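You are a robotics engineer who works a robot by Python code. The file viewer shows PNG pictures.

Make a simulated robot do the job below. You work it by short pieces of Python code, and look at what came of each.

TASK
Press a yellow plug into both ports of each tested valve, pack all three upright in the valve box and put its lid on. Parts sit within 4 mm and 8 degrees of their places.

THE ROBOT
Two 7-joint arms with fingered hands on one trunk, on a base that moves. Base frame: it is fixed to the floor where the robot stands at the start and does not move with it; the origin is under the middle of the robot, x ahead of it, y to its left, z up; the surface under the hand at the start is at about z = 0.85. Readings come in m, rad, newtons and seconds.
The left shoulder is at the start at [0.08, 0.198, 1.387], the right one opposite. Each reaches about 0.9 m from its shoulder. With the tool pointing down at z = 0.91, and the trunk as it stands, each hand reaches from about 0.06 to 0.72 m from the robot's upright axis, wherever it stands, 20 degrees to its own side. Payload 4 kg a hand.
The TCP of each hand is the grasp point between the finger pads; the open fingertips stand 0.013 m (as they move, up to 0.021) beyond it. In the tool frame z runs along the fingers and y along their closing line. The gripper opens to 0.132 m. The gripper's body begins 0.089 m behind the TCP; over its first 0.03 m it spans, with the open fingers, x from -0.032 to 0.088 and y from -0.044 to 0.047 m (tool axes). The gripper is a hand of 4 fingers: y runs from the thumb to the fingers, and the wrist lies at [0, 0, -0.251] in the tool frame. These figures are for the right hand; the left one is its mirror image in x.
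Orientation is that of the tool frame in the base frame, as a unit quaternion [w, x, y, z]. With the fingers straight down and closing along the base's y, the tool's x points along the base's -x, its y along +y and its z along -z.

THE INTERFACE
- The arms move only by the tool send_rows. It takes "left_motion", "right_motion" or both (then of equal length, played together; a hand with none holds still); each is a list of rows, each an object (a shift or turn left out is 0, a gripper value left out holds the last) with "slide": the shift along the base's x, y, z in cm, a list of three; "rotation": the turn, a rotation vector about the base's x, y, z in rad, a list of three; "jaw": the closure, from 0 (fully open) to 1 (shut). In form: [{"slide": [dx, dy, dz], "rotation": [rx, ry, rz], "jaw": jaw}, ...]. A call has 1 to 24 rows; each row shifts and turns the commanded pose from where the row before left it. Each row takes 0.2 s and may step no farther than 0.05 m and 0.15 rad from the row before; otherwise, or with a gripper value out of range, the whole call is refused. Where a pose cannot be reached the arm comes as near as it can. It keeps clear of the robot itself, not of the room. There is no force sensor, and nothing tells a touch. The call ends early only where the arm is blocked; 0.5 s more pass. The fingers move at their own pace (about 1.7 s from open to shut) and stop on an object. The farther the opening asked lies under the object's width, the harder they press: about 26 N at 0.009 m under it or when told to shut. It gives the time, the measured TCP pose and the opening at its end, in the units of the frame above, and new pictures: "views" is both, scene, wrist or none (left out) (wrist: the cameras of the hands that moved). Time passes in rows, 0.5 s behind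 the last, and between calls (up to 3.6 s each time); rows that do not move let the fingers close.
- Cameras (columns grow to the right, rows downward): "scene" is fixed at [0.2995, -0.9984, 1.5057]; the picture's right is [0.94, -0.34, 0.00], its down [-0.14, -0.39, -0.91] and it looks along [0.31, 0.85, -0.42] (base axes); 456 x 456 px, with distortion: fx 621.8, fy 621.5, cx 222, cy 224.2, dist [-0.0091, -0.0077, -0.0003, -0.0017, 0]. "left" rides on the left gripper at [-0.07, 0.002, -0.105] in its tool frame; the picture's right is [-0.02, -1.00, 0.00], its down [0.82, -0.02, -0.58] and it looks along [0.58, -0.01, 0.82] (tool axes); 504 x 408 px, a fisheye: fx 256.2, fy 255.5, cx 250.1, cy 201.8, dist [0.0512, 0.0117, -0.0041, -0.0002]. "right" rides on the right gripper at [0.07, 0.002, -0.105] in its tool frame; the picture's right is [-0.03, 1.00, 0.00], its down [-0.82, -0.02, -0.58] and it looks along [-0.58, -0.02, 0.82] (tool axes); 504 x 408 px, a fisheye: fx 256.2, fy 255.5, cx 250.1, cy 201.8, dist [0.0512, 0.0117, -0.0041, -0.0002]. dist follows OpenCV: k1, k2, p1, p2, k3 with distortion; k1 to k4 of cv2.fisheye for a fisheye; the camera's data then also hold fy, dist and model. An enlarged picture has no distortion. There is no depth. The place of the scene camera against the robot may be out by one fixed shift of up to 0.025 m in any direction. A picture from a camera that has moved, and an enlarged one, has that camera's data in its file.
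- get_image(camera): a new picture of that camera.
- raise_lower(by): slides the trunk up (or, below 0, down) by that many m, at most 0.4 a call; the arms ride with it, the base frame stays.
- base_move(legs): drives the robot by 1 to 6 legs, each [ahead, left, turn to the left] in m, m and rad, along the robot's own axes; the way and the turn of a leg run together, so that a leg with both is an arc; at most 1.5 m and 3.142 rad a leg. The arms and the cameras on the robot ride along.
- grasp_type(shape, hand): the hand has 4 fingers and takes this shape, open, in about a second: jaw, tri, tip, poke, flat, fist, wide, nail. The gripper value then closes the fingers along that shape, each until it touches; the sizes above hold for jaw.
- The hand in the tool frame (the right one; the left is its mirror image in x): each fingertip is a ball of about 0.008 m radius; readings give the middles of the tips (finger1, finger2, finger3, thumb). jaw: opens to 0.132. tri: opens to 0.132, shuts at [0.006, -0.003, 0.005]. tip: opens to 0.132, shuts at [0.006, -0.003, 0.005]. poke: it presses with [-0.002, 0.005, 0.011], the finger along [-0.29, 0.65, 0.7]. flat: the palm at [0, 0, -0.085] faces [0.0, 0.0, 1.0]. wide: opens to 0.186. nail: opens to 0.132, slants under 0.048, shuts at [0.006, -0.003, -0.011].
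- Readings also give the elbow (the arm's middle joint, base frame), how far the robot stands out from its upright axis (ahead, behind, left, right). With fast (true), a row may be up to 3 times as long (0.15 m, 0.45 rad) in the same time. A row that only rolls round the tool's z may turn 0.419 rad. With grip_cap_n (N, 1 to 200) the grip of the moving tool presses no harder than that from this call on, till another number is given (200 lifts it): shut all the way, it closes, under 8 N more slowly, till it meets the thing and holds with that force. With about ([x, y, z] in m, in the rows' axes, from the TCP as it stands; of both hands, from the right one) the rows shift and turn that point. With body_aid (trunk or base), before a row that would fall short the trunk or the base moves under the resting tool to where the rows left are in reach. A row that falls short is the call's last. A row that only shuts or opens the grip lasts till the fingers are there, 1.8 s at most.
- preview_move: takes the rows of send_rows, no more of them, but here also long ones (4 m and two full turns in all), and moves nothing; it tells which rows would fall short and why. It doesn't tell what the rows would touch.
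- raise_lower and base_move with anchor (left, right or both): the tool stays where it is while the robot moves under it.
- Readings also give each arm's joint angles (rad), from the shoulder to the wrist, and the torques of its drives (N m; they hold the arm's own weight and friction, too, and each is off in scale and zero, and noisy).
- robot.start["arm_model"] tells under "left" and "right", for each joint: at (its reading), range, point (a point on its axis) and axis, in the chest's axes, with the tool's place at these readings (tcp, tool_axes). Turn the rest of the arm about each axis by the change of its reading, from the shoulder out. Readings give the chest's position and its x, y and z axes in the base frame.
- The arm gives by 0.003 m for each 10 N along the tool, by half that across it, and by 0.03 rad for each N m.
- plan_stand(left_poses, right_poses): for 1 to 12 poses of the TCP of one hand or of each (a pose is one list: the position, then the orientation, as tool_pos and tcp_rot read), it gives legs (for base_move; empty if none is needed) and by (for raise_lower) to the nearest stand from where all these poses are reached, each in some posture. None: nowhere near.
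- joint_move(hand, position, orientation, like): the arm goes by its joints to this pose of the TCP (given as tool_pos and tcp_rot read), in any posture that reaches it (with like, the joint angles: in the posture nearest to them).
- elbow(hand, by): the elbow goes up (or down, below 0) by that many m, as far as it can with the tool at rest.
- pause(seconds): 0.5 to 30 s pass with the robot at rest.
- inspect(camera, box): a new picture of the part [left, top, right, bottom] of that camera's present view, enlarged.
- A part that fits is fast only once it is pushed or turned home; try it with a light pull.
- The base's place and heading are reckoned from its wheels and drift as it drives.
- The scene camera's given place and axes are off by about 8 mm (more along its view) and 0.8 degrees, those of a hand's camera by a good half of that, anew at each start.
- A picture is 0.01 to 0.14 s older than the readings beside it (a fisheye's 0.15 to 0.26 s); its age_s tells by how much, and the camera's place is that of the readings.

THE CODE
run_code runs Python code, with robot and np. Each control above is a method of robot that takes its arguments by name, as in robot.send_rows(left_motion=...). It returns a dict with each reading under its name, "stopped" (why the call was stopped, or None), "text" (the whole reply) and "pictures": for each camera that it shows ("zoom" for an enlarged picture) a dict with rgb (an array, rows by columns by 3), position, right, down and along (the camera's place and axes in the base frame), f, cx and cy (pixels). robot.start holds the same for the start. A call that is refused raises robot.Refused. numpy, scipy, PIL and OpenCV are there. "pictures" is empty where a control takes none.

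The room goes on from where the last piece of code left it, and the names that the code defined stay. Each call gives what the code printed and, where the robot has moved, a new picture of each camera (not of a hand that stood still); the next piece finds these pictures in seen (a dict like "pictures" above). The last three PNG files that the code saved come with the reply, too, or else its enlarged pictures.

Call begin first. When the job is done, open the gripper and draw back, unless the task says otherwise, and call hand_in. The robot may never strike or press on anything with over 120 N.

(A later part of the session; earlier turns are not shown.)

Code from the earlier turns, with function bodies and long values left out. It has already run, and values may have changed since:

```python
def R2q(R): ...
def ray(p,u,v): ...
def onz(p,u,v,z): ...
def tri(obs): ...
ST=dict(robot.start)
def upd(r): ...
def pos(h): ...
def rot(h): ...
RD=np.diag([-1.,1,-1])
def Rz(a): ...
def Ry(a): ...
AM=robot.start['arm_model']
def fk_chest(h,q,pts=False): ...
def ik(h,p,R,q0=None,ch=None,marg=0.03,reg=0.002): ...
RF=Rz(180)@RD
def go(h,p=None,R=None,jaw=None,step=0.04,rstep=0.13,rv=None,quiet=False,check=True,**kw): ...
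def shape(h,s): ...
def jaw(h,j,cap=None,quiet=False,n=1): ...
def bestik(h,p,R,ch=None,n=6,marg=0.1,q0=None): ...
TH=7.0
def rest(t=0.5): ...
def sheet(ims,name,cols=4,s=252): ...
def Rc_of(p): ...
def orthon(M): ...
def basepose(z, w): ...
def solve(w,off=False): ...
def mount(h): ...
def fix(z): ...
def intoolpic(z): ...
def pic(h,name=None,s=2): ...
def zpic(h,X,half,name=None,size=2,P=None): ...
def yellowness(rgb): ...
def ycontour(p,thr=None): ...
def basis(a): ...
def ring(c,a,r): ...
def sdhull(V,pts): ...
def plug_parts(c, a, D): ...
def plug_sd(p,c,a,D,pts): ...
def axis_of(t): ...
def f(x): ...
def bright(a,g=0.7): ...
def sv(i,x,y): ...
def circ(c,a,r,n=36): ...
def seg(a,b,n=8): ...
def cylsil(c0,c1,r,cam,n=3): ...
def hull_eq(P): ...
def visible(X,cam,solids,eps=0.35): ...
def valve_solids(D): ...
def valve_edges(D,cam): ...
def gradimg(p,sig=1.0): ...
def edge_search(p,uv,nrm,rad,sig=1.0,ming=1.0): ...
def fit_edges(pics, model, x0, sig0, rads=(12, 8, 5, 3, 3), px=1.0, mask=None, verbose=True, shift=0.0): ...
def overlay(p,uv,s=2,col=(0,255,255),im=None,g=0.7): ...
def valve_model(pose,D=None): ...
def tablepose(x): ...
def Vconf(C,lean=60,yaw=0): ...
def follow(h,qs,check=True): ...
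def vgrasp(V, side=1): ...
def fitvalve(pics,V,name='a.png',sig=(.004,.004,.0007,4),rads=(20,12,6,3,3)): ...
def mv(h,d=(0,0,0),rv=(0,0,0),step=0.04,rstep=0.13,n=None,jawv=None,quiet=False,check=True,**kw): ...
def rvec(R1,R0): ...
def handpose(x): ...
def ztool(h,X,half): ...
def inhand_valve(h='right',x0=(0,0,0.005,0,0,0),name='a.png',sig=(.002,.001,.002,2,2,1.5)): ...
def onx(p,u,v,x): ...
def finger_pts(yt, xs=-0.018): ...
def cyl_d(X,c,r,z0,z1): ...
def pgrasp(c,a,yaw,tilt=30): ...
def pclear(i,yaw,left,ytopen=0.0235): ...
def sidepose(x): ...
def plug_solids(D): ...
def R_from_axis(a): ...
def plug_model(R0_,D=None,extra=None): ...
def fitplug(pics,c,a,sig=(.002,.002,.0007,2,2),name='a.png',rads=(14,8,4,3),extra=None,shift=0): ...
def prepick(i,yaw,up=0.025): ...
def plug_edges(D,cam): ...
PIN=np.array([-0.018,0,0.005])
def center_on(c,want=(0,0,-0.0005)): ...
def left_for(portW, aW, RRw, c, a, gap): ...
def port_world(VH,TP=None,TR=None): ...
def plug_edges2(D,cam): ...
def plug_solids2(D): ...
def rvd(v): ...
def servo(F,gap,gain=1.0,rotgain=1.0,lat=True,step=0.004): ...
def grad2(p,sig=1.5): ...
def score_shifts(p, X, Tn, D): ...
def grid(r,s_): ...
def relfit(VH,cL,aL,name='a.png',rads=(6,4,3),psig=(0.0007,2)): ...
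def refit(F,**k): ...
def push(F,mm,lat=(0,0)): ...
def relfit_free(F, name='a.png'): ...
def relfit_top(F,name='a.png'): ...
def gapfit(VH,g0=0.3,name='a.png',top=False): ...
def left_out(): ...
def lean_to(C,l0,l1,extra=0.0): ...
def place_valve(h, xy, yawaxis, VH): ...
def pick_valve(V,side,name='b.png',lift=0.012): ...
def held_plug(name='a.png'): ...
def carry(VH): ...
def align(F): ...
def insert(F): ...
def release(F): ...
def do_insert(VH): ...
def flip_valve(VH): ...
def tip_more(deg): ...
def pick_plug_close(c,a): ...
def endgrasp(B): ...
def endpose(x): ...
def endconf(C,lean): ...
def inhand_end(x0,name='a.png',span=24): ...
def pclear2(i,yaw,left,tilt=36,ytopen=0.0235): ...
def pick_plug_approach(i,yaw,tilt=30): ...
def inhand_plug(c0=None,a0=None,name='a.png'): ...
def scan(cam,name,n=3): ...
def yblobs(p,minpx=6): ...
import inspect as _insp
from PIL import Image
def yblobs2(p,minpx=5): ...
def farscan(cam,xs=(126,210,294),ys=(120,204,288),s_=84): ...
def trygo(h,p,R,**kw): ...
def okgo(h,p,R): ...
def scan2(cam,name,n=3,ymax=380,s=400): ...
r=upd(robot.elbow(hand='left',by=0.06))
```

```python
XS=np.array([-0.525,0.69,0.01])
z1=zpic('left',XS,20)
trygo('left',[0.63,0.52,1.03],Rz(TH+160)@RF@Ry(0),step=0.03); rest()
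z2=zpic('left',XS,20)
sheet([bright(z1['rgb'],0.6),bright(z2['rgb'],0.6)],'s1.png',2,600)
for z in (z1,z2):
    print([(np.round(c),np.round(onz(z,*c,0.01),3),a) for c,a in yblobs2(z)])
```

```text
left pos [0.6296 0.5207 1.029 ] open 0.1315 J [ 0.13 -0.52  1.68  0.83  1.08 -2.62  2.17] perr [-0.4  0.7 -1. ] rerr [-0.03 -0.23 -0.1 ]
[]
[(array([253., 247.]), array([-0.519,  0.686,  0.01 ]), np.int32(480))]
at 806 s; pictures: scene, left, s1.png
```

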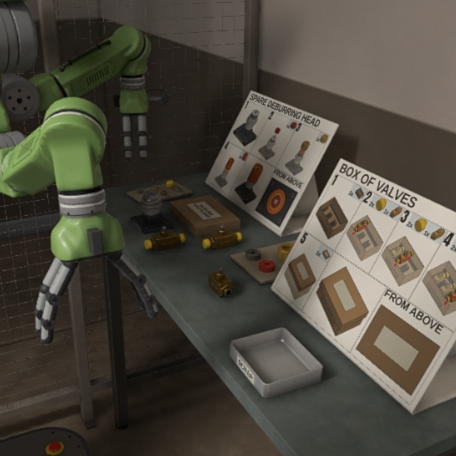

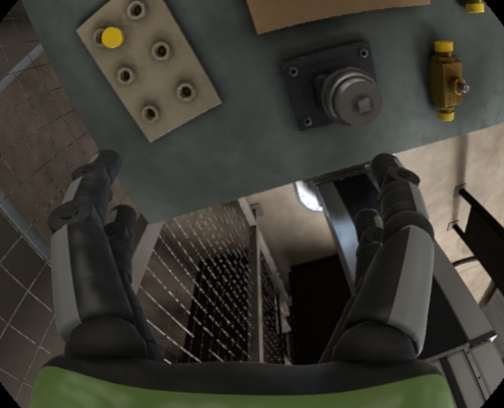

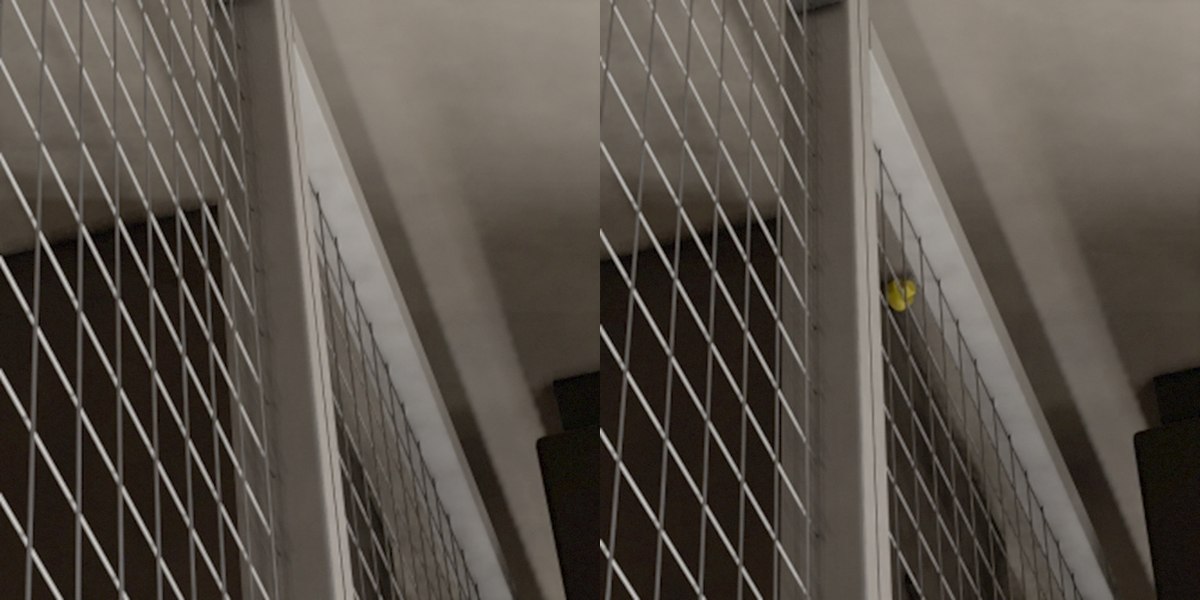

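```python
pl=pic('left')
zl=zpic('left',[-0.45,0.55,0.1],60)
Image.fromarray(bright(zl['rgb'],0.5)).resize((900,900),Image.LANCZOS).save('s1.png')
trygo('right',[0.36,-0.33,1.0],Rz(TH-190)@RD@Ry(-15)); rest()
pr=pic('right')
Image.fromarray(bright(pr['rgb'],0.5)[::-1,::-1]).resize((1008,816),Image.LANCZOS).save('s2.png')
```

```text
right pos [ 0.3583 -0.3296  1.0018] open 0.1313 J [ 1.39 -0.49  1.58  0.81  0.81 -2.62  1.34] perr [-1.7  0.4  1.8] rerr [-0.06  0.06 -0.11]
at 810 s; pictures: scene, right, s1.png, s2.png
```

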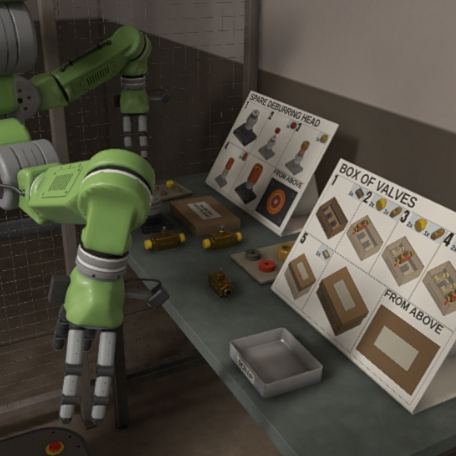

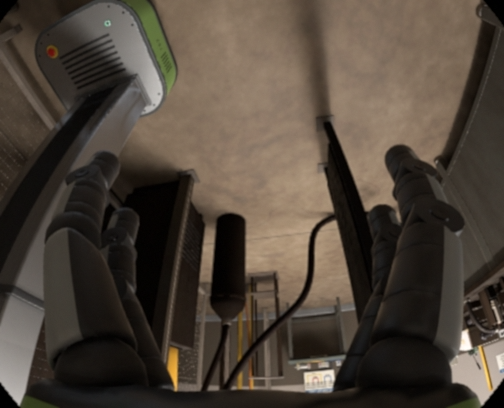

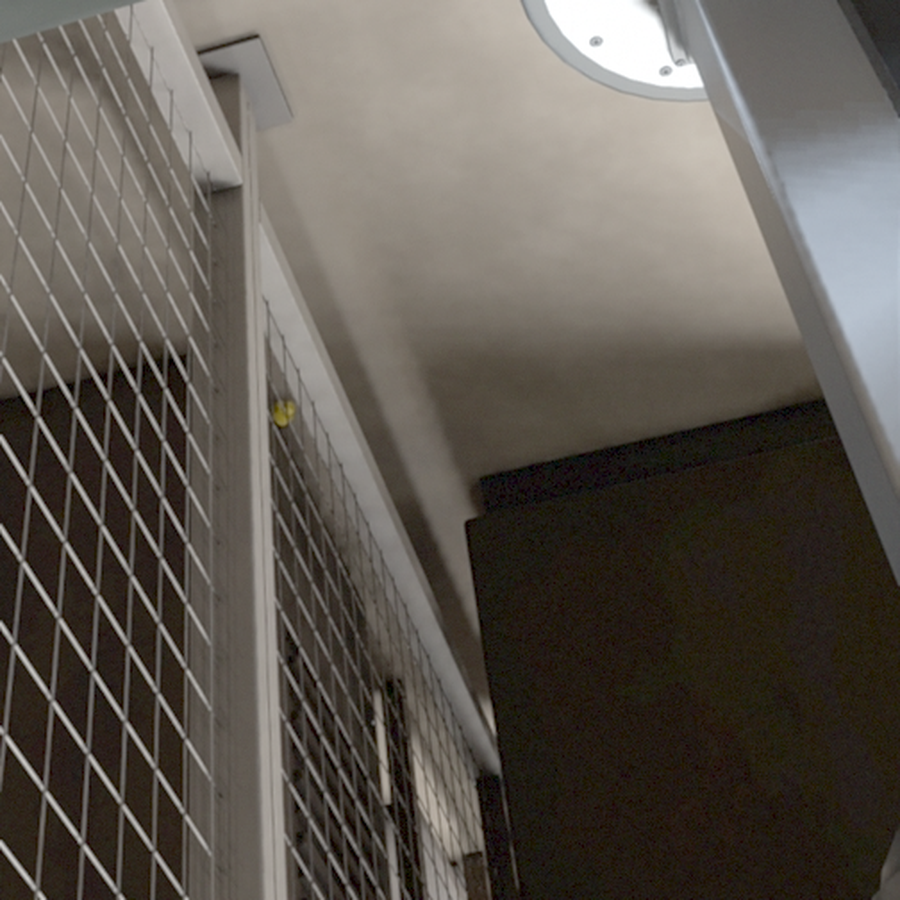

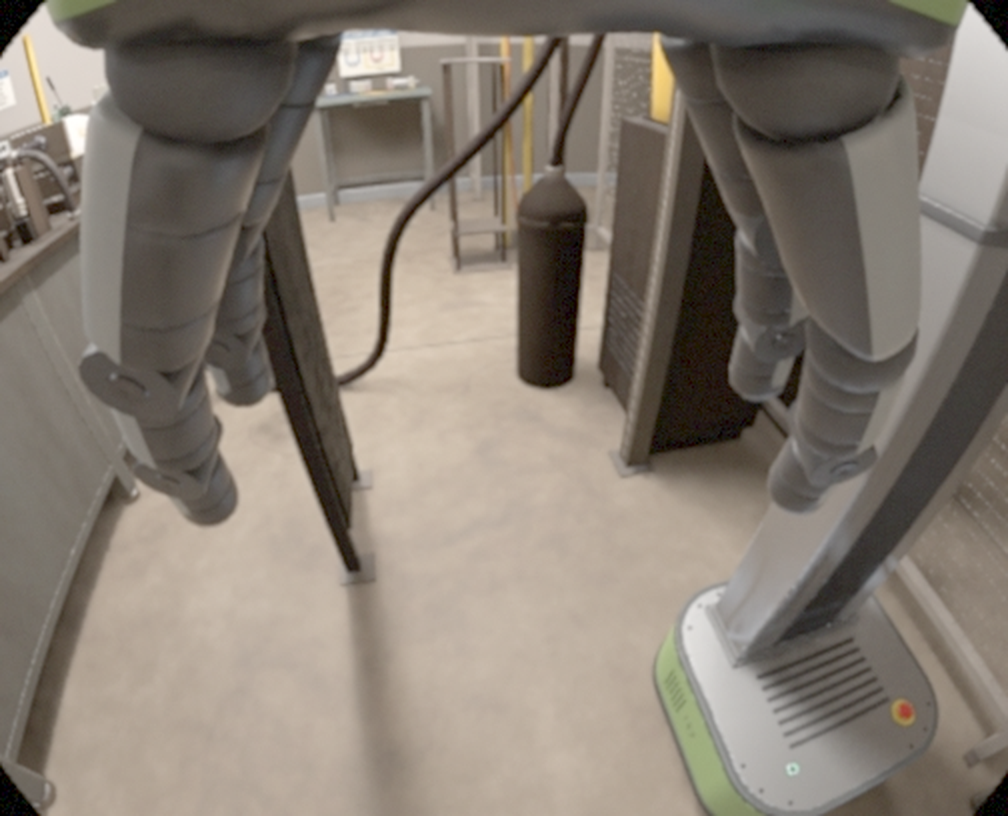

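```python
def fr(U,V,z=0): return np.round(onz(pr,503-U/2+0.25,407-V/2+0.25,z),3)
for n_,uv in dict(post=(632,462),postfr=(650,470),cab1=(655,452),cab2=(740,437),screen1=(357,572),screen2=(358,481),mach=(132,495),benchleg=(45,795),bottle=(546,380),legL=(972,757)).items(): print(n_,fr(*uv))
k=zl['rgb'].shape[0]/900
def fl(U,V,z=0): return np.round(onz(zl,U*k,V*k,z),3)
for n_,uv in dict(pl1=(260,35),pl2=(293,120),pl0=(200,53),postbase=(238,76),cab=(481,478),cabR=(820,402),cabB=(190,350),cabB2=(0,400),plug=(283,412)).items(): print(n_,fl(*uv))
for z in (0.08,0.12,0.16): print('rail',z,fl(243,183,z),fl(215,188,z),fl(262,205,z),fl(497,760,z))
```

```text
post [-0.587  0.12   0.   ]
postfr [-0.549  0.167  0.   ]
cab1 [-0.623  0.205  0.   ]
cab2 [-0.662  0.522  0.   ]
screen1 [-0.256 -0.659  0.   ]
screen2 [-0.572 -0.696  0.   ]
mach [-0.532 -1.466  0.   ]
benchleg [ 0.387 -1.35   0.   ]
bottle [-1.024 -0.083  0.   ]
legL [0.466 0.723 0.   ]
pl1 [-0.095  0.627  0.   ]
pl2 [-0.186  0.616  0.   ]
pl0 [-0.102  0.677  0.   ]
postbase [-0.132  0.652  0.   ]
cab [-0.661  0.516  0.   ]
cabR [-0.62   0.191  0.   ]
cabB [-0.43   0.757  0.   ]
cabB2 [-0.458  0.946  0.   ]
plug [-0.529  0.688  0.   ]
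rail 0.08 [-0.177  0.658  0.08 ] [-0.178  0.681  0.08 ] [-0.203  0.648  0.08 ] [-1.012  0.551  0.08 ]
rail 0.12 [-0.144  0.652  0.12 ] [-0.145  0.674  0.12 ] [-0.169  0.642  0.12 ] [-0.947  0.549  0.12 ]
rail 0.16 [-0.111  0.647  0.16 ] [-0.111  0.668  0.16 ] [-0.135  0.637  0.16 ] [-0.882  0.547  0.16 ]
at 810 s; pictures: none, as the robot has not moved
```

```python
BASE0=np.array(ST['robot x, y, heading'])
go('left',[0.66,0.48,1.04],Rz(TH+60)@RF@Ry(10),step=0.03)
go('left',[0.68,0.42,1.04],Rz(TH)@RF@Ry(10),step=0.03)
go('right',[0.45,-0.22,1.0],Rz(TH-90)@RD@Ry(-10))
print(ST['stands out'])
r=upd(robot.base_move(legs=[[-0.28,-0.26,0]])); print(r['stopped'],ST['robot x, y, heading'],ST['stands out'],pos('left'),pos('right'))
```

```text
left pos [0.6605 0.4784 1.0381] open 0.1315 J [-0.1  -0.39  1.42  1.06  0.98 -2.7   0.64] perr [ 0.5 -1.6 -1.9] rerr [-0.14  0.   -0.1 ]
left pos [0.6806 0.4192 1.04  ] open 0.1315 J [-0.16 -0.35  1.27  1.22  1.01 -2.57 -0.38] perr [ 0.6 -0.8  0. ] rerr [-0.05 -0.12  0.25]
right pos [ 0.4509 -0.2217  0.9992] open 0.1313 J [ 1.13 -0.86  1.25  1.7   0.91 -2.5  -0.18] perr [ 0.9 -1.7 -0.8] rerr [ 0.02 -0.27  0.19]
[0.524, 0.275, 0.275, 0.5]
None [-0.0393, -0.0684, 0.124] [0.523, 0.275, 0.275, 0.5] [0.437  0.1262 1.0388] [ 0.2061 -0.5133  0.9995]
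at 822 s; pictures: scene, right, left
```

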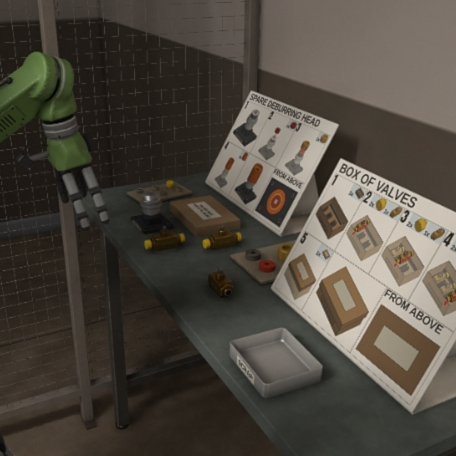

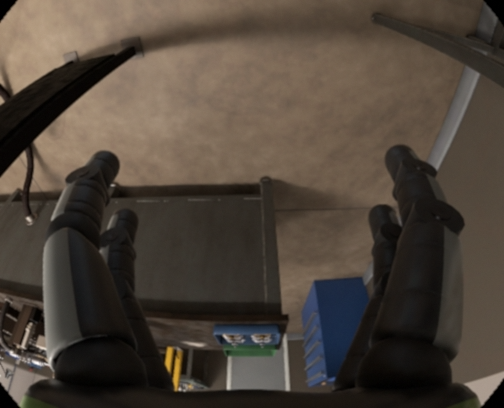

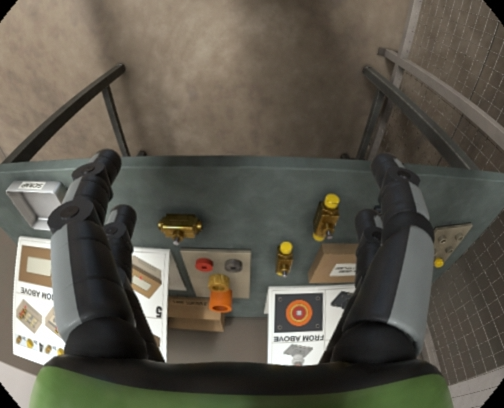

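```python
r=upd(robot.base_move(legs=[[0,0,np.pi/2]])); print(r['stopped'],ST['robot x, y, heading'],ST['stands out'],pos('left'),pos('right'))
rest()
XS=np.array([-0.525,0.687,0.01])
pl=pic('left'); Image.fromarray(bright(pl['rgb'],0.55)[::-1,::-1]).resize((1008,816),Image.LANCZOS).save('s1.png')
z=zpic('left',XS,45,P=pl); Image.fromarray(bright(z['rgb'],0.55)[::-1,::-1]).resize((900,900),Image.LANCZOS).save('s2.png')
print([(np.round(c),np.round(onz(z,*c,0.01),3),a) for c,a in yblobs2(z)])
```

```text
None [-0.0355, -0.0647, 1.713] [0.524, 0.275, 0.275, 0.499] [-0.2466  0.4007  1.0399] [0.3992 0.1864 0.9995]
[(array([249., 262.]), array([-0.537,  0.671,  0.01 ]), np.int32(351))]
at 826 s; pictures: scene, right, left, s1.png, s2.png
```

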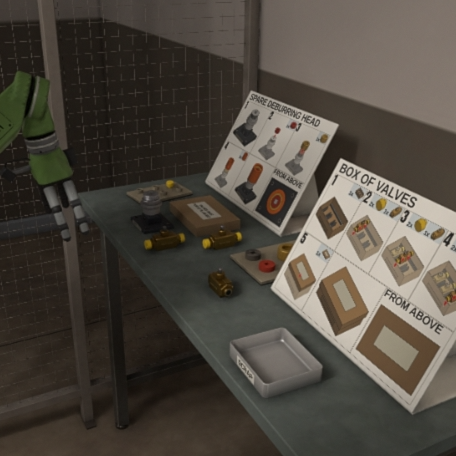

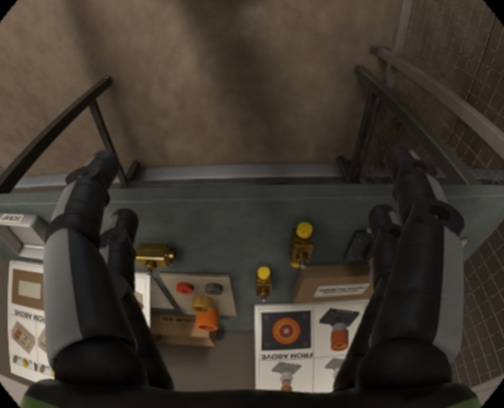

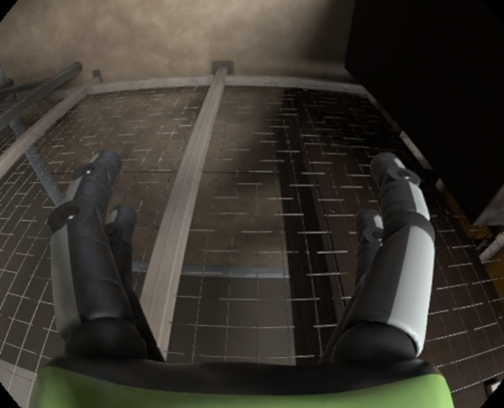

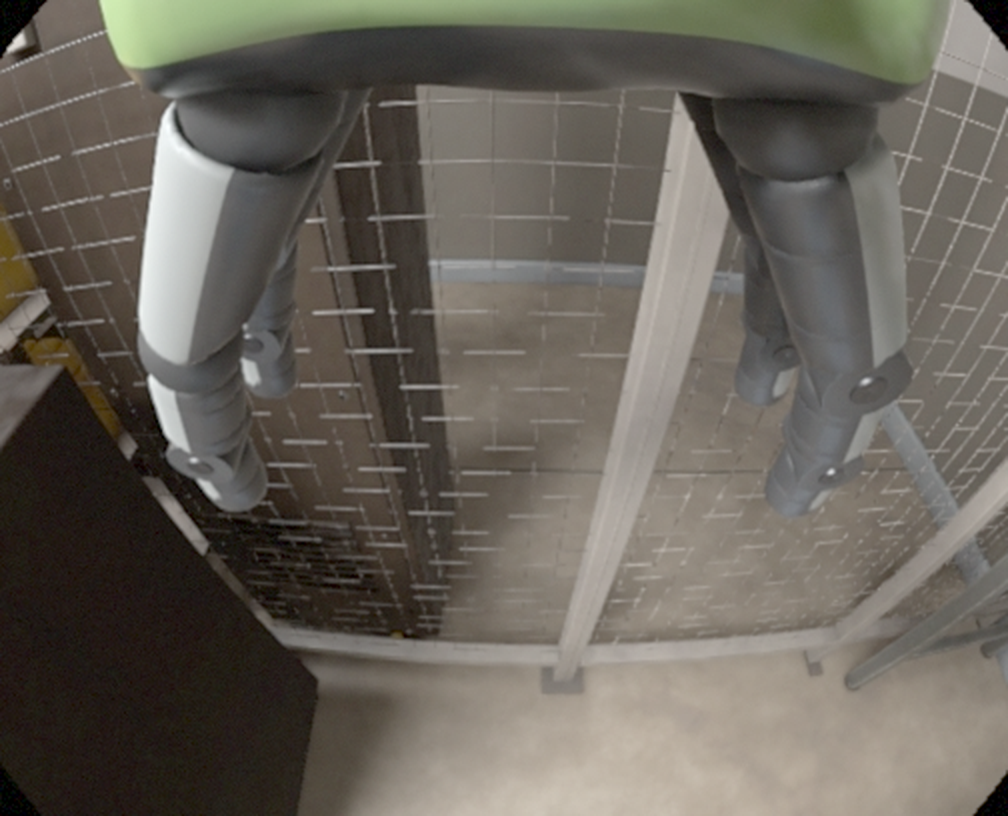

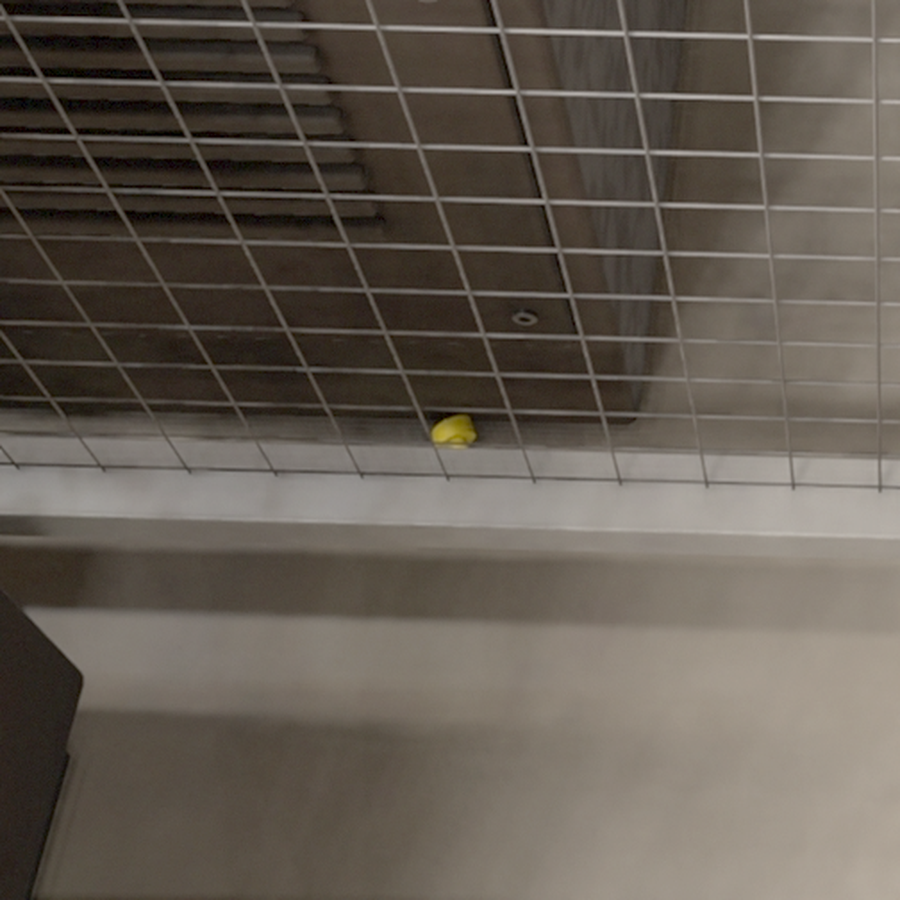

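```python
r=upd(robot.base_move(legs=[[0,0.08,0]])); print(r['stopped'],ST['robot x, y, heading'])
r=upd(robot.raise_lower(by=-0.4)); print(r['stopped'],pos('left'),pos('right'))
r=upd(robot.raise_lower(by=-0.3)); print(r['stopped'],pos('left'),pos('right'),ST['trunk travel left (down, up)'],ST['chest position'])
rest()
pl=pic('left'); Image.fromarray(bright(pl['rgb'],0.55)[::-1,::-1]).resize((1008,816),Image.LANCZOS).save('s1.png')
z=zpic('left',XS,60,P=pl); Image.fromarray(bright(z['rgb'],0.55)[::-1,::-1]).resize((900,900),Image.LANCZOS).save('s2.png')
print([(np.round(c),np.round(onz(z,*c,0.01),3),a) for c,a in yblobs2(z)])
FV=[(pl,z)]
```

```text
None [-0.1154, -0.0793, 1.716]
None [-0.3245  0.3881  0.6408] [0.3198 0.1755 0.6011]
None [-0.3258  0.3877  0.3405] [0.3198 0.1747 0.3001] [-0.087, 0.753] [-0.1172, -0.081, 0.682]
[(array([266., 236.]), array([-0.539,  0.672,  0.01 ]), np.int32(1219))]
at 839 s; pictures: scene, right, left, s1.png, s2.png
```

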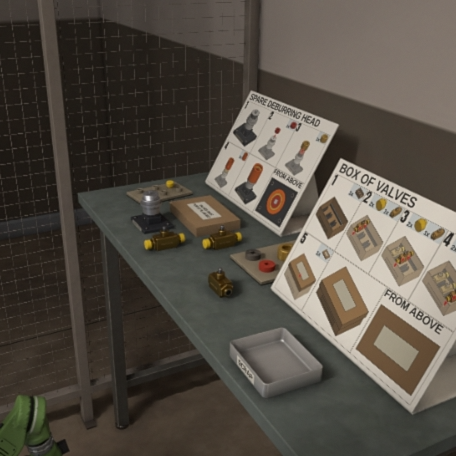

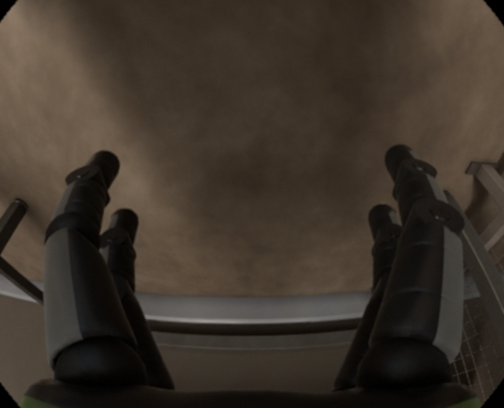

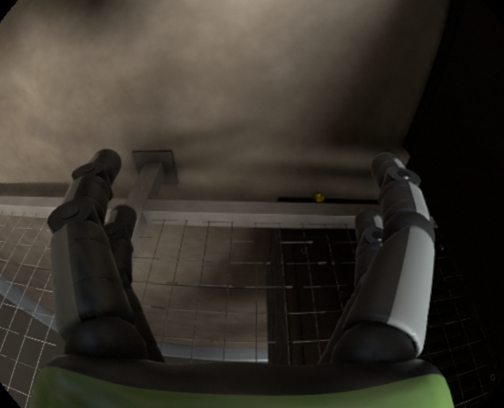

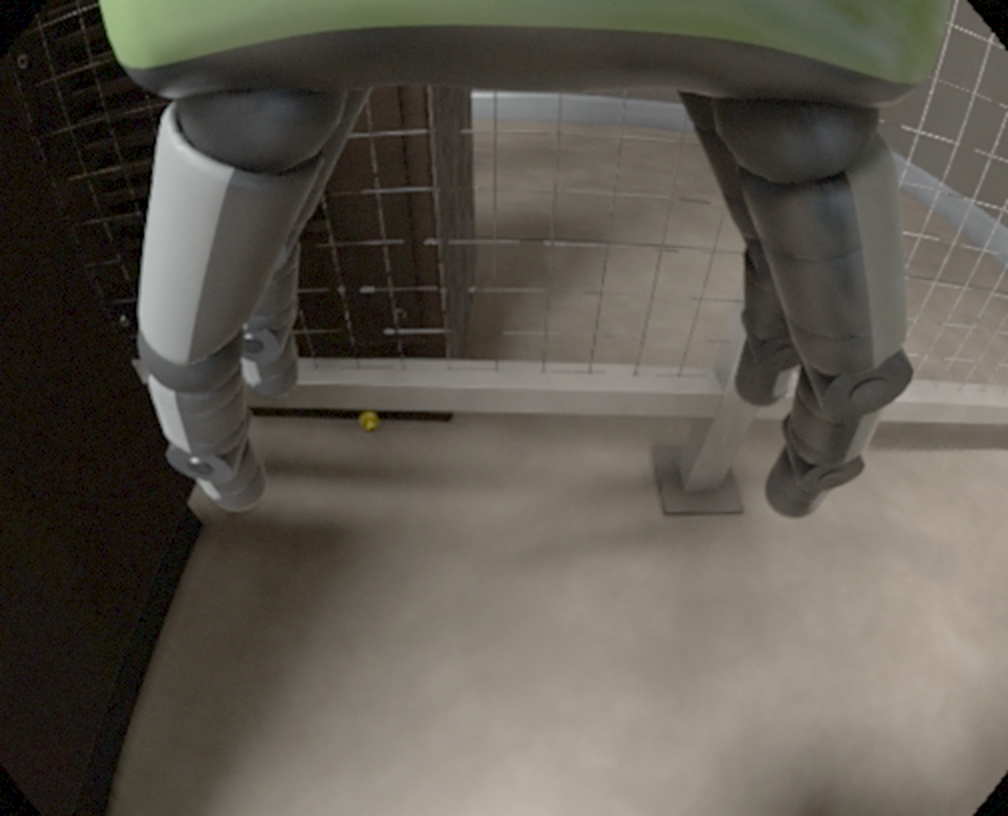

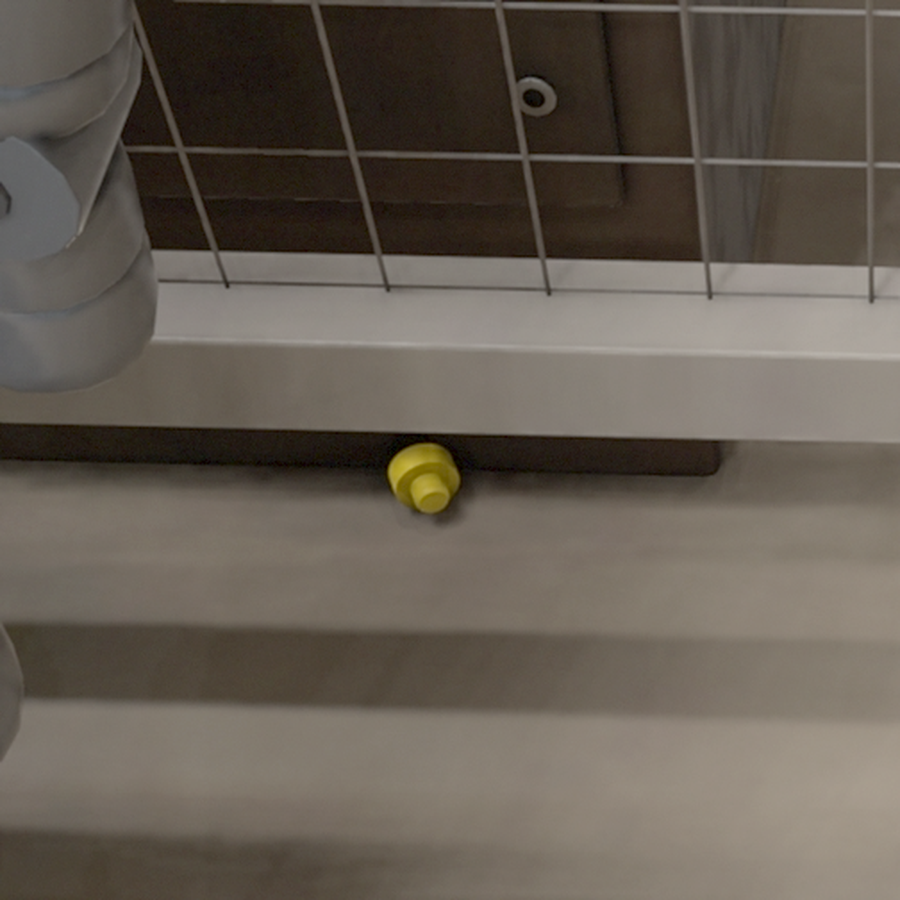

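```python
HD=np.degrees(ST['robot x, y, heading'][2])
def W(u,v,z,a=8.0): return Rz(a)@np.array([u,v,z])
def UV(X,a=8.0): return np.round(Rz(a).T@np.array(X),4)
print(UV(pos('left')),UV([-0.539,0.672,0.01]))
go('left',W(-0.38,0.46,0.14),Rz(HD)@RF@Ry(35),step=0.03); rest()
pl=pic('left'); Image.fromarray(bright(pl['rgb'],0.55)[::-1,::-1]).resize((1008,816),Image.LANCZOS).save('s1.png')
XS=np.array([-0.539,0.672,0.011])
z=zpic('left',XS+[0,-0.03,0.05],70,P=pl); Image.fromarray(bright(z['rgb'],0.55)[::-1,::-1]).resize((900,900),Image.LANCZOS).save('s2.png')
print([(np.round(c),np.round(onz(z,*c,0.01),3),a) for c,a in yblobs2(z)])
FV.append((pl,z))
```

```text
[-0.2688  0.4293  0.3402] [-0.4402  0.7405  0.01  ]
left pos [-0.4398  0.4055  0.1384] open 0.1315 J [ 0.17 -0.33  0.45  1.51  0.45 -1.2  -1.43] perr [ 0.5  2.9 -1.6] rerr [ 0.18 -0.15  0.3 ]
[(array([219., 174.]), array([-0.539,  0.675,  0.01 ]), np.int32(1623))]
at 842 s; pictures: scene, left, s1.png, s2.png
```

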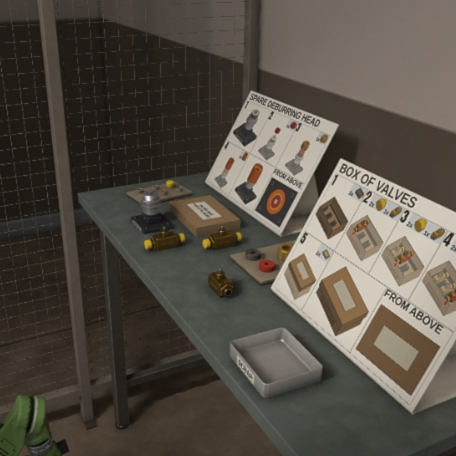

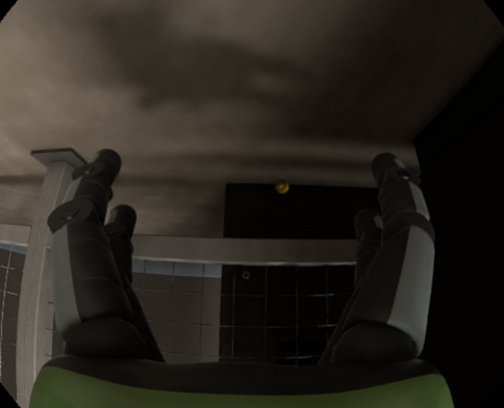

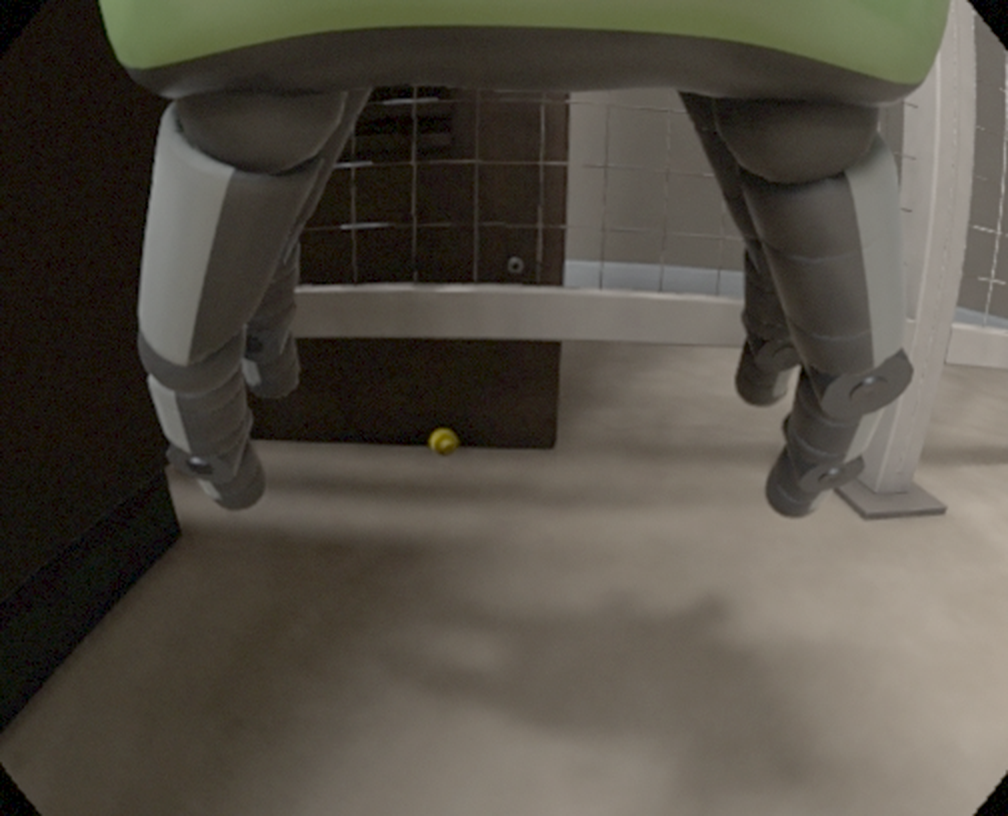

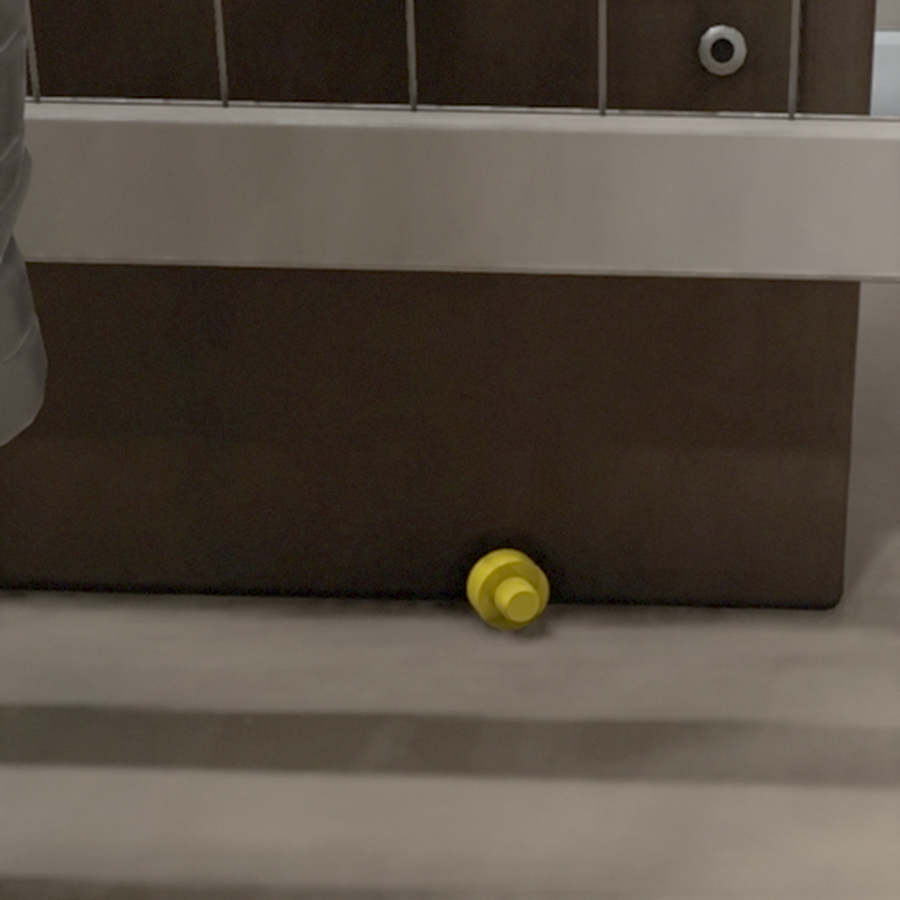

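```python
def fpx(z,U,V,S=900):
    n=z['rgb'].shape[0]; return ((S-U)*n/S-0.5,(S-V)*n/S-0.5)
def line2(za,pa,zb,pb):
    N=[];D=[]
    for z,pp in ((za,pa),(zb,pb)):
        o,d1=ray(z,*fpx(z,*pp[0])); _,d2=ray(z,*fpx(z,*pp[1])); n=np.cross(d1,d2); n/=np.linalg.norm(n); N.append(n); D.append(n@o)
    out=[]
    for u in (-0.50,-0.44,-0.38):
        A=np.array(N+[Rz(8)[:,0]]); out.append(UV(np.linalg.solve(A,D+[u])))
    return np.array(out)
z0,z1=FV[0][1],FV[1][1]
print('top',line2(z0,[(160,340),(890,356)],z1,[(30,118),(890,137)]))
print('bot',line2(z0,[(10,425),(890,442)],z1,[(30,262),(890,281)]))
print('cab',line2(z0,[(10,458),(715,475)],z1,[(10,589),(835,607)]))
X,e=tri([(z0,*fpx(z0,432,500)),(z1,*fpx(z1,521,606))]); print('tip',UV(X),e)
print('fartop',UV(onz(z0,*fpx(z0,500,258),0.14)))
print('cabinet near corner',UV(onz(FV[1][0],503-180/2,407-537/2,0)),UV(onz(FV[1][0],503-2/2,407-735/2,0)))
print('postplate',UV(onz(FV[1][0],503-865/2,407-517/2,0)))
print(PIN)
```

```text
top [[-0.5     0.6499  0.15  ]
 [-0.44    0.6504  0.15  ]
 [-0.38    0.6509  0.1499]]
bot [[-0.5     0.6488  0.1211]
 [-0.44    0.6496  0.121 ]
 [-0.38    0.6504  0.121 ]]
cab [[-0.5     0.752   0.0027]
 [-0.44    0.752   0.003 ]
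 [-0.38    0.7521  0.0034]]
tip [-0.4345  0.73    0.0109] [8.491419733928732e-05, 8.491419733951576e-05]
fartop [-0.3855  0.6972  0.14  ]
cabinet near corner [-0.5986  0.5853  0.    ] [-0.5973  0.4142  0.    ]
postplate [-0.1074  0.6316  0.    ]
[-0.018  0.     0.005]
at 842 s; pictures: none, as the robot has not moved
```

```python
def RH(t,yaw=0,roll=0): return Rz(98+yaw)@RD@Ry(-(90-t))@Rz(roll)
jaw('left',0.6,n=3)
go('left',W(-0.40,0.47,0.17),None)
zt=rot('left')[:,2]
mv('left',rv=-zt*np.pi*0+zt*np.pi*(1 if ik('left',pos('left'),rot('left')@Rz(20))[0][6]>ST['left_joint angles'][6] else -1),rstep=0.3)
print(ST['left_elbow'],ST['stands out'])
trygo('left',W(-0.42,0.52,0.16),RH(15),step=0.03,rstep=0.1); rest()
print(UV(ST['left_elbow']),ST['stands out'])
```

```text
jaw 0.6 0.0522 [[-0.0186, 0.0342, 0.0055], [0.0177, 0.0339, 0.0042], [0.0173, -0.0336, 0.005], [-0.0183, -0.0354, 0.0067]]
left pos [-0.4632  0.4115  0.1711] open 0.0522 J [ 0.23 -0.33  0.52  1.54  0.52 -1.33 -1.45] perr [-1.7  1.7  1.1]
left pos [-0.4611  0.4091  0.1719] open 0.0522 J [ 0.23 -0.46  0.76  1.38  0.51 -1.27  1.66]
[-0.3263, -0.0201, 0.382] [0.566, 0.275, 0.336, 0.498]
not moved: left hand would fall short: row 7 (row 7: the arm would meet the robot's body; short by 0.008 m and 0.105 rad; another posture of the arm reaches the last pose; with body_aid the robot looks for a place from which the rows are in reach)
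left fingertips at the last pose, as now bent (base frame): [[-0.524, 0.461, 0.175
[-0.3292  0.0269  0.3795] [0.566, 0.275, 0.336, 0.498]
at 848 s; pictures: scene, left
```

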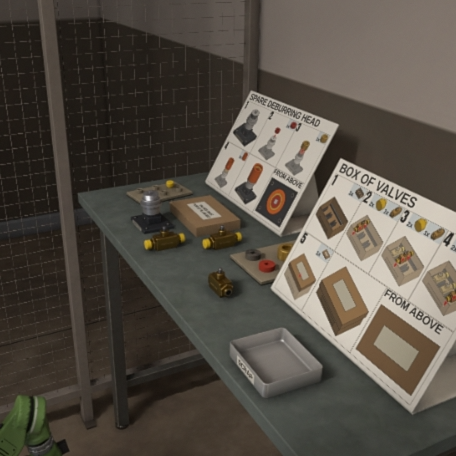

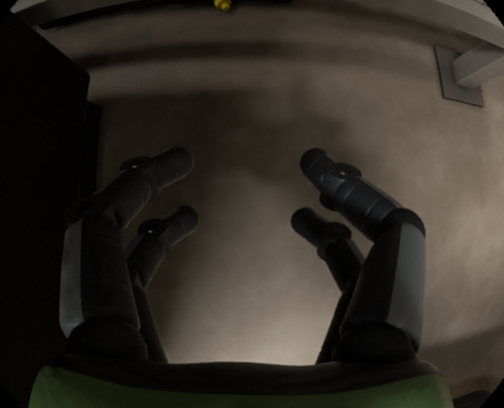

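```python
print(AM['left'])
poses=[]
for v_,z_ in ((0.62,0.035),(0.735,0.029)):
    poses.append([float(x) for x in W(-0.437,v_,z_)]+R2q(RH(8)))
r=robot.plan_stand(left_poses=poses); print(r['text'])
```

```text
{'at': [0.56147, -0.26267, 1.25175, 0.95086, 0.99833, -2.51781, 2.00695], 'range': [[-1.8675, 1.8675], [-1.15192, 2.16421], [-0.45379, 1.65806], [0.03491, 2.56563], [-2.86234, 2.86234], [-2.86234, 2.86234], [-3.00197, 3.00197]], 'point': [[0.0758, 0.196, 0.1006], [0.0761, 0.1961, 0.0006], [0.0397, 0.1731, -0.1618], [0.1754, 0.2584, -0.2235], [0.2635, 0.3138, -0.2215], [0.427, 0.4167, -0.1461], [0.4274, 0.4169, -0.2161]], 'axis': [[-0.0028, -0.001, 1.0], [0.5325, -0.8465, 0.0006], [0.5325, -0.8465, 0.0006], [0.5325, -0.8465, 0.0006], [-0.7884, -0.4962, -0.3635], [-0.3688, -0.7858, 0.4965], [-0.005, -0.0023, 1.0]], 'slides': [False, False, False, False, False, False, False], 'tcp': [0.4283, 0.4173, -0.3975], 'tool_axes': [[-1.0, 0.0006, -0.005], [0.0005, 1.0, 0.0023], [0.005, 0.0023, -1.0]]}
legs: None
by: None
at 848 s; pictures: scene
```

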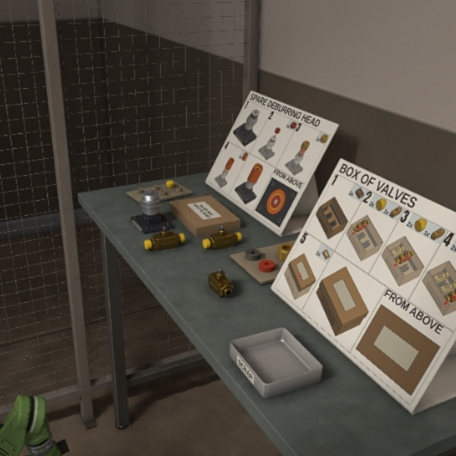

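```python
for t_ in (8,12,16,20,25,30):
    for z_ in (0.029,0.06):
        r=robot.plan_stand(left_poses=[[float(x) for x in W(-0.437,0.735,z_)]+R2q(RH(t_))]); print(t_,z_,r['text'].replace('\n',' '))
def chestat(u,v,hd,z=0.597): return W(u,v,z),Rz(hd)
def pts_of(h,q,ch):
    p,R,P_=fk_chest(h,q,True); return np.array([UV(ch[0]+ch[1]@x) for x in P_])
for (u_,v_,hd) in ((-0.12,0.12,98),(-0.12,0.2,98),(-0.12,0.28,98),(-0.05,0.3,98),(-0.05,0.3,130),(-0.2,0.12,98)):
    ch=chestat(u_,v_,hd)
    q,e=bestik('left',W(-0.437,0.735,0.029),RH(8),ch,n=8,marg=0.05)
    print(u_,v_,hd,np.round(q,2),round(e,4)); print(pts_of('left',q,ch)[2:].round(3).tolist())
```

```text
8 0.029 legs: None by: None
8 0.06 legs: [[0.375, 0.0, 0.0], [0.0, 0.0, -0.262]] by: 0.0
12 0.029 legs: None by: None
12 0.06 legs: [[0.375, 0.0, 0.0], [0.0, 0.0, -0.262]] by: 0.0
16 0.029 legs: [[0.375, 0.0, 0.0], [0.0, 0.0, -0.262]] by: 0.0
16 0.06 legs: [[0.375, 0.0, 0.0], [0.0, 0.0, -0.262]] by: 0.0
20 0.029 legs: [[0.375, 0.0, 0.0], [0.0, 0.0, -0.262]] by: 0.0
20 0.06 legs: [[0.375, 0.0, 0.0], [0.0, 0.0, -0.262]] by: 0.0
25 0.029 legs: [[0.375, 0.0, 0.0], [0.0, 0.0, -0.262]] by: 0.0
25 0.06 legs: [[0.375, 0.0, 0.0], [0.0, 0.0, -0.262]] by: 0.0
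30 0.029 legs: [[0.375, 0.0, 0.0], [0.0, 0.0, -0.262]] by: 0.0
30 0.06 legs: [[0.3, 0.0, 0.0]] by: 0.0
-0.12 0.12 98 [ 0.4   0.16 -0.01  0.8   2.58 -0.7  -0.8 ] 0.0
[[-0.326, 0.221, 0.432], [-0.35, 0.276, 0.271], [-0.372, 0.33, 0.185], [-0.437, 0.486, 0.064], [-0.437, 0.555, 0.054]]
-0.12 0.2 98 [ 0.52 -0.14  0.11  1.02  2.39 -0.76 -0.62] 0.0
[[-0.304, 0.256, 0.431], [-0.32, 0.283, 0.262], [-0.35, 0.336, 0.178], [-0.437, 0.486, 0.064], [-0.437, 0.555, 0.054]]
-0.12 0.28 98 [ 0.75 -0.44  0.39  0.98 -1.39  0.99  2.12] 0.0
[[-0.267, 0.304, 0.446], [-0.285, 0.324, 0.276], [-0.324, 0.365, 0.188], [-0.437, 0.486, 0.064], [-0.437, 0.555, 0.054]]
-0.05 0.3 98 [ 1.05 -0.24  0.18  1.03  2.1  -1.25 -0.26] 0.0
[[-0.212, 0.357, 0.434], [-0.235, 0.37, 0.265], [-0.288, 0.401, 0.18], [-0.437, 0.486, 0.064], [-0.437, 0.555, 0.054]]
-0.05 0.3 130 [ 0.12  0.04  0.05  0.89  2.29 -0.9  -0.5 ] 0.0
[[-0.261, 0.266, 0.43], [-0.292, 0.305, 0.266], [-0.33, 0.352, 0.181], [-0.437, 0.486, 0.064], [-0.437, 0.555, 0.054]]
-0.2 0.12 98 [ 0.14 -0.    0.18  0.77 -0.44  0.58  1.66] 0.0
[[-0.396, 0.196, 0.43], [-0.405, 0.261, 0.271], [-0.414, 0.319, 0.185], [-0.437, 0.486, 0.064], [-0.437, 0.555, 0.054]]
at 848 s; pictures: scene
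```

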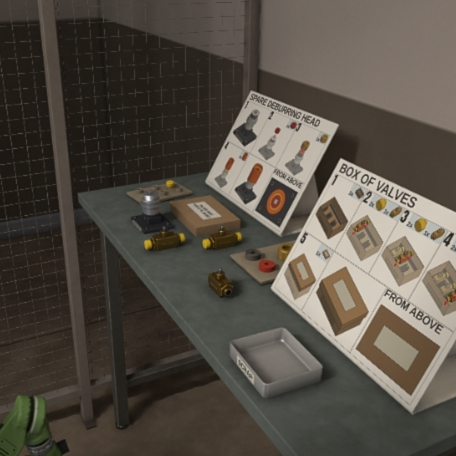

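```python
ims=[]
for sh in ('flat','poke'):
    shape(sh,'left') if list(_insp.signature(shape).parameters)[0]!='h' else shape('left',sh)
    jaw('left',0.0,n=4); ims.append(bright(pic('left')['rgb'],0.5))
    jaw('left',0.5,n=4); ims.append(bright(pic('left')['rgb'],0.5))
    jaw('left',1.0,n=4); ims.append(bright(pic('left')['rgb'],0.5))
sheet(ims,'s1.png',3,450)
```

```text
flat 0.0 [[-0.0177, 0.031, 0.0163], [0.0177, 0.0132, 0.0142], [0.0182, -0.0131, 0.0138], [-0.0183, 0.023, 0.0034]]
jaw 0.0 0.0 [[-0.0177, 0.031, 0.0163], [0.018, 0.0097, 0.0135], [0.0186, -0.0085, 0.0144], [-0.0191, 0.0219, 0.0033]]
jaw 0.5 0.0 [[-0.0177, 0.031, 0.0163], [0.018, 0.0097, 0.0135], [0.0186, -0.0085, 0.0144], [-0.0191, 0.0219, 0.0033]]
jaw 1.0 0.0 [[-0.0177, 0.031, 0.0163], [0.018, 0.0097, 0.0135], [0.0186, -0.0085, 0.0144], [-0.0191, 0.0219, 0.0033]]
poke 0.0 [[-0.0184, 0.0074, -0.0309], [0.0178, 0.01, -0.0304], [0.0184, -0.0101, -0.0306], [-0.0009, 0.0029, 0.0054]]
jaw 0.0 0.0 [[-0.0181, 0.0106, -0.0337], [0.0176, 0.0112, -0.0327], [0.0177, -0.0105, -0.0332], [-0.0005, -0.0001, 0.0063]]
jaw 0.5 0.0 [[-0.0181, 0.0106, -0.0337], [0.0176, 0.0112, -0.0327], [0.0177, -0.0105, -0.0332], [-0.0005, -0.0001, 0.0063]]
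jaw 1.0 0.0 [[-0.0181, 0.0106, -0.0337], [0.0176, 0.0112, -0.0327], [0.0177, -0.0105, -0.0332], [-0.0005, -0.0001, 0.0063]]
at 865 s; pictures: scene, left, s1.png
```

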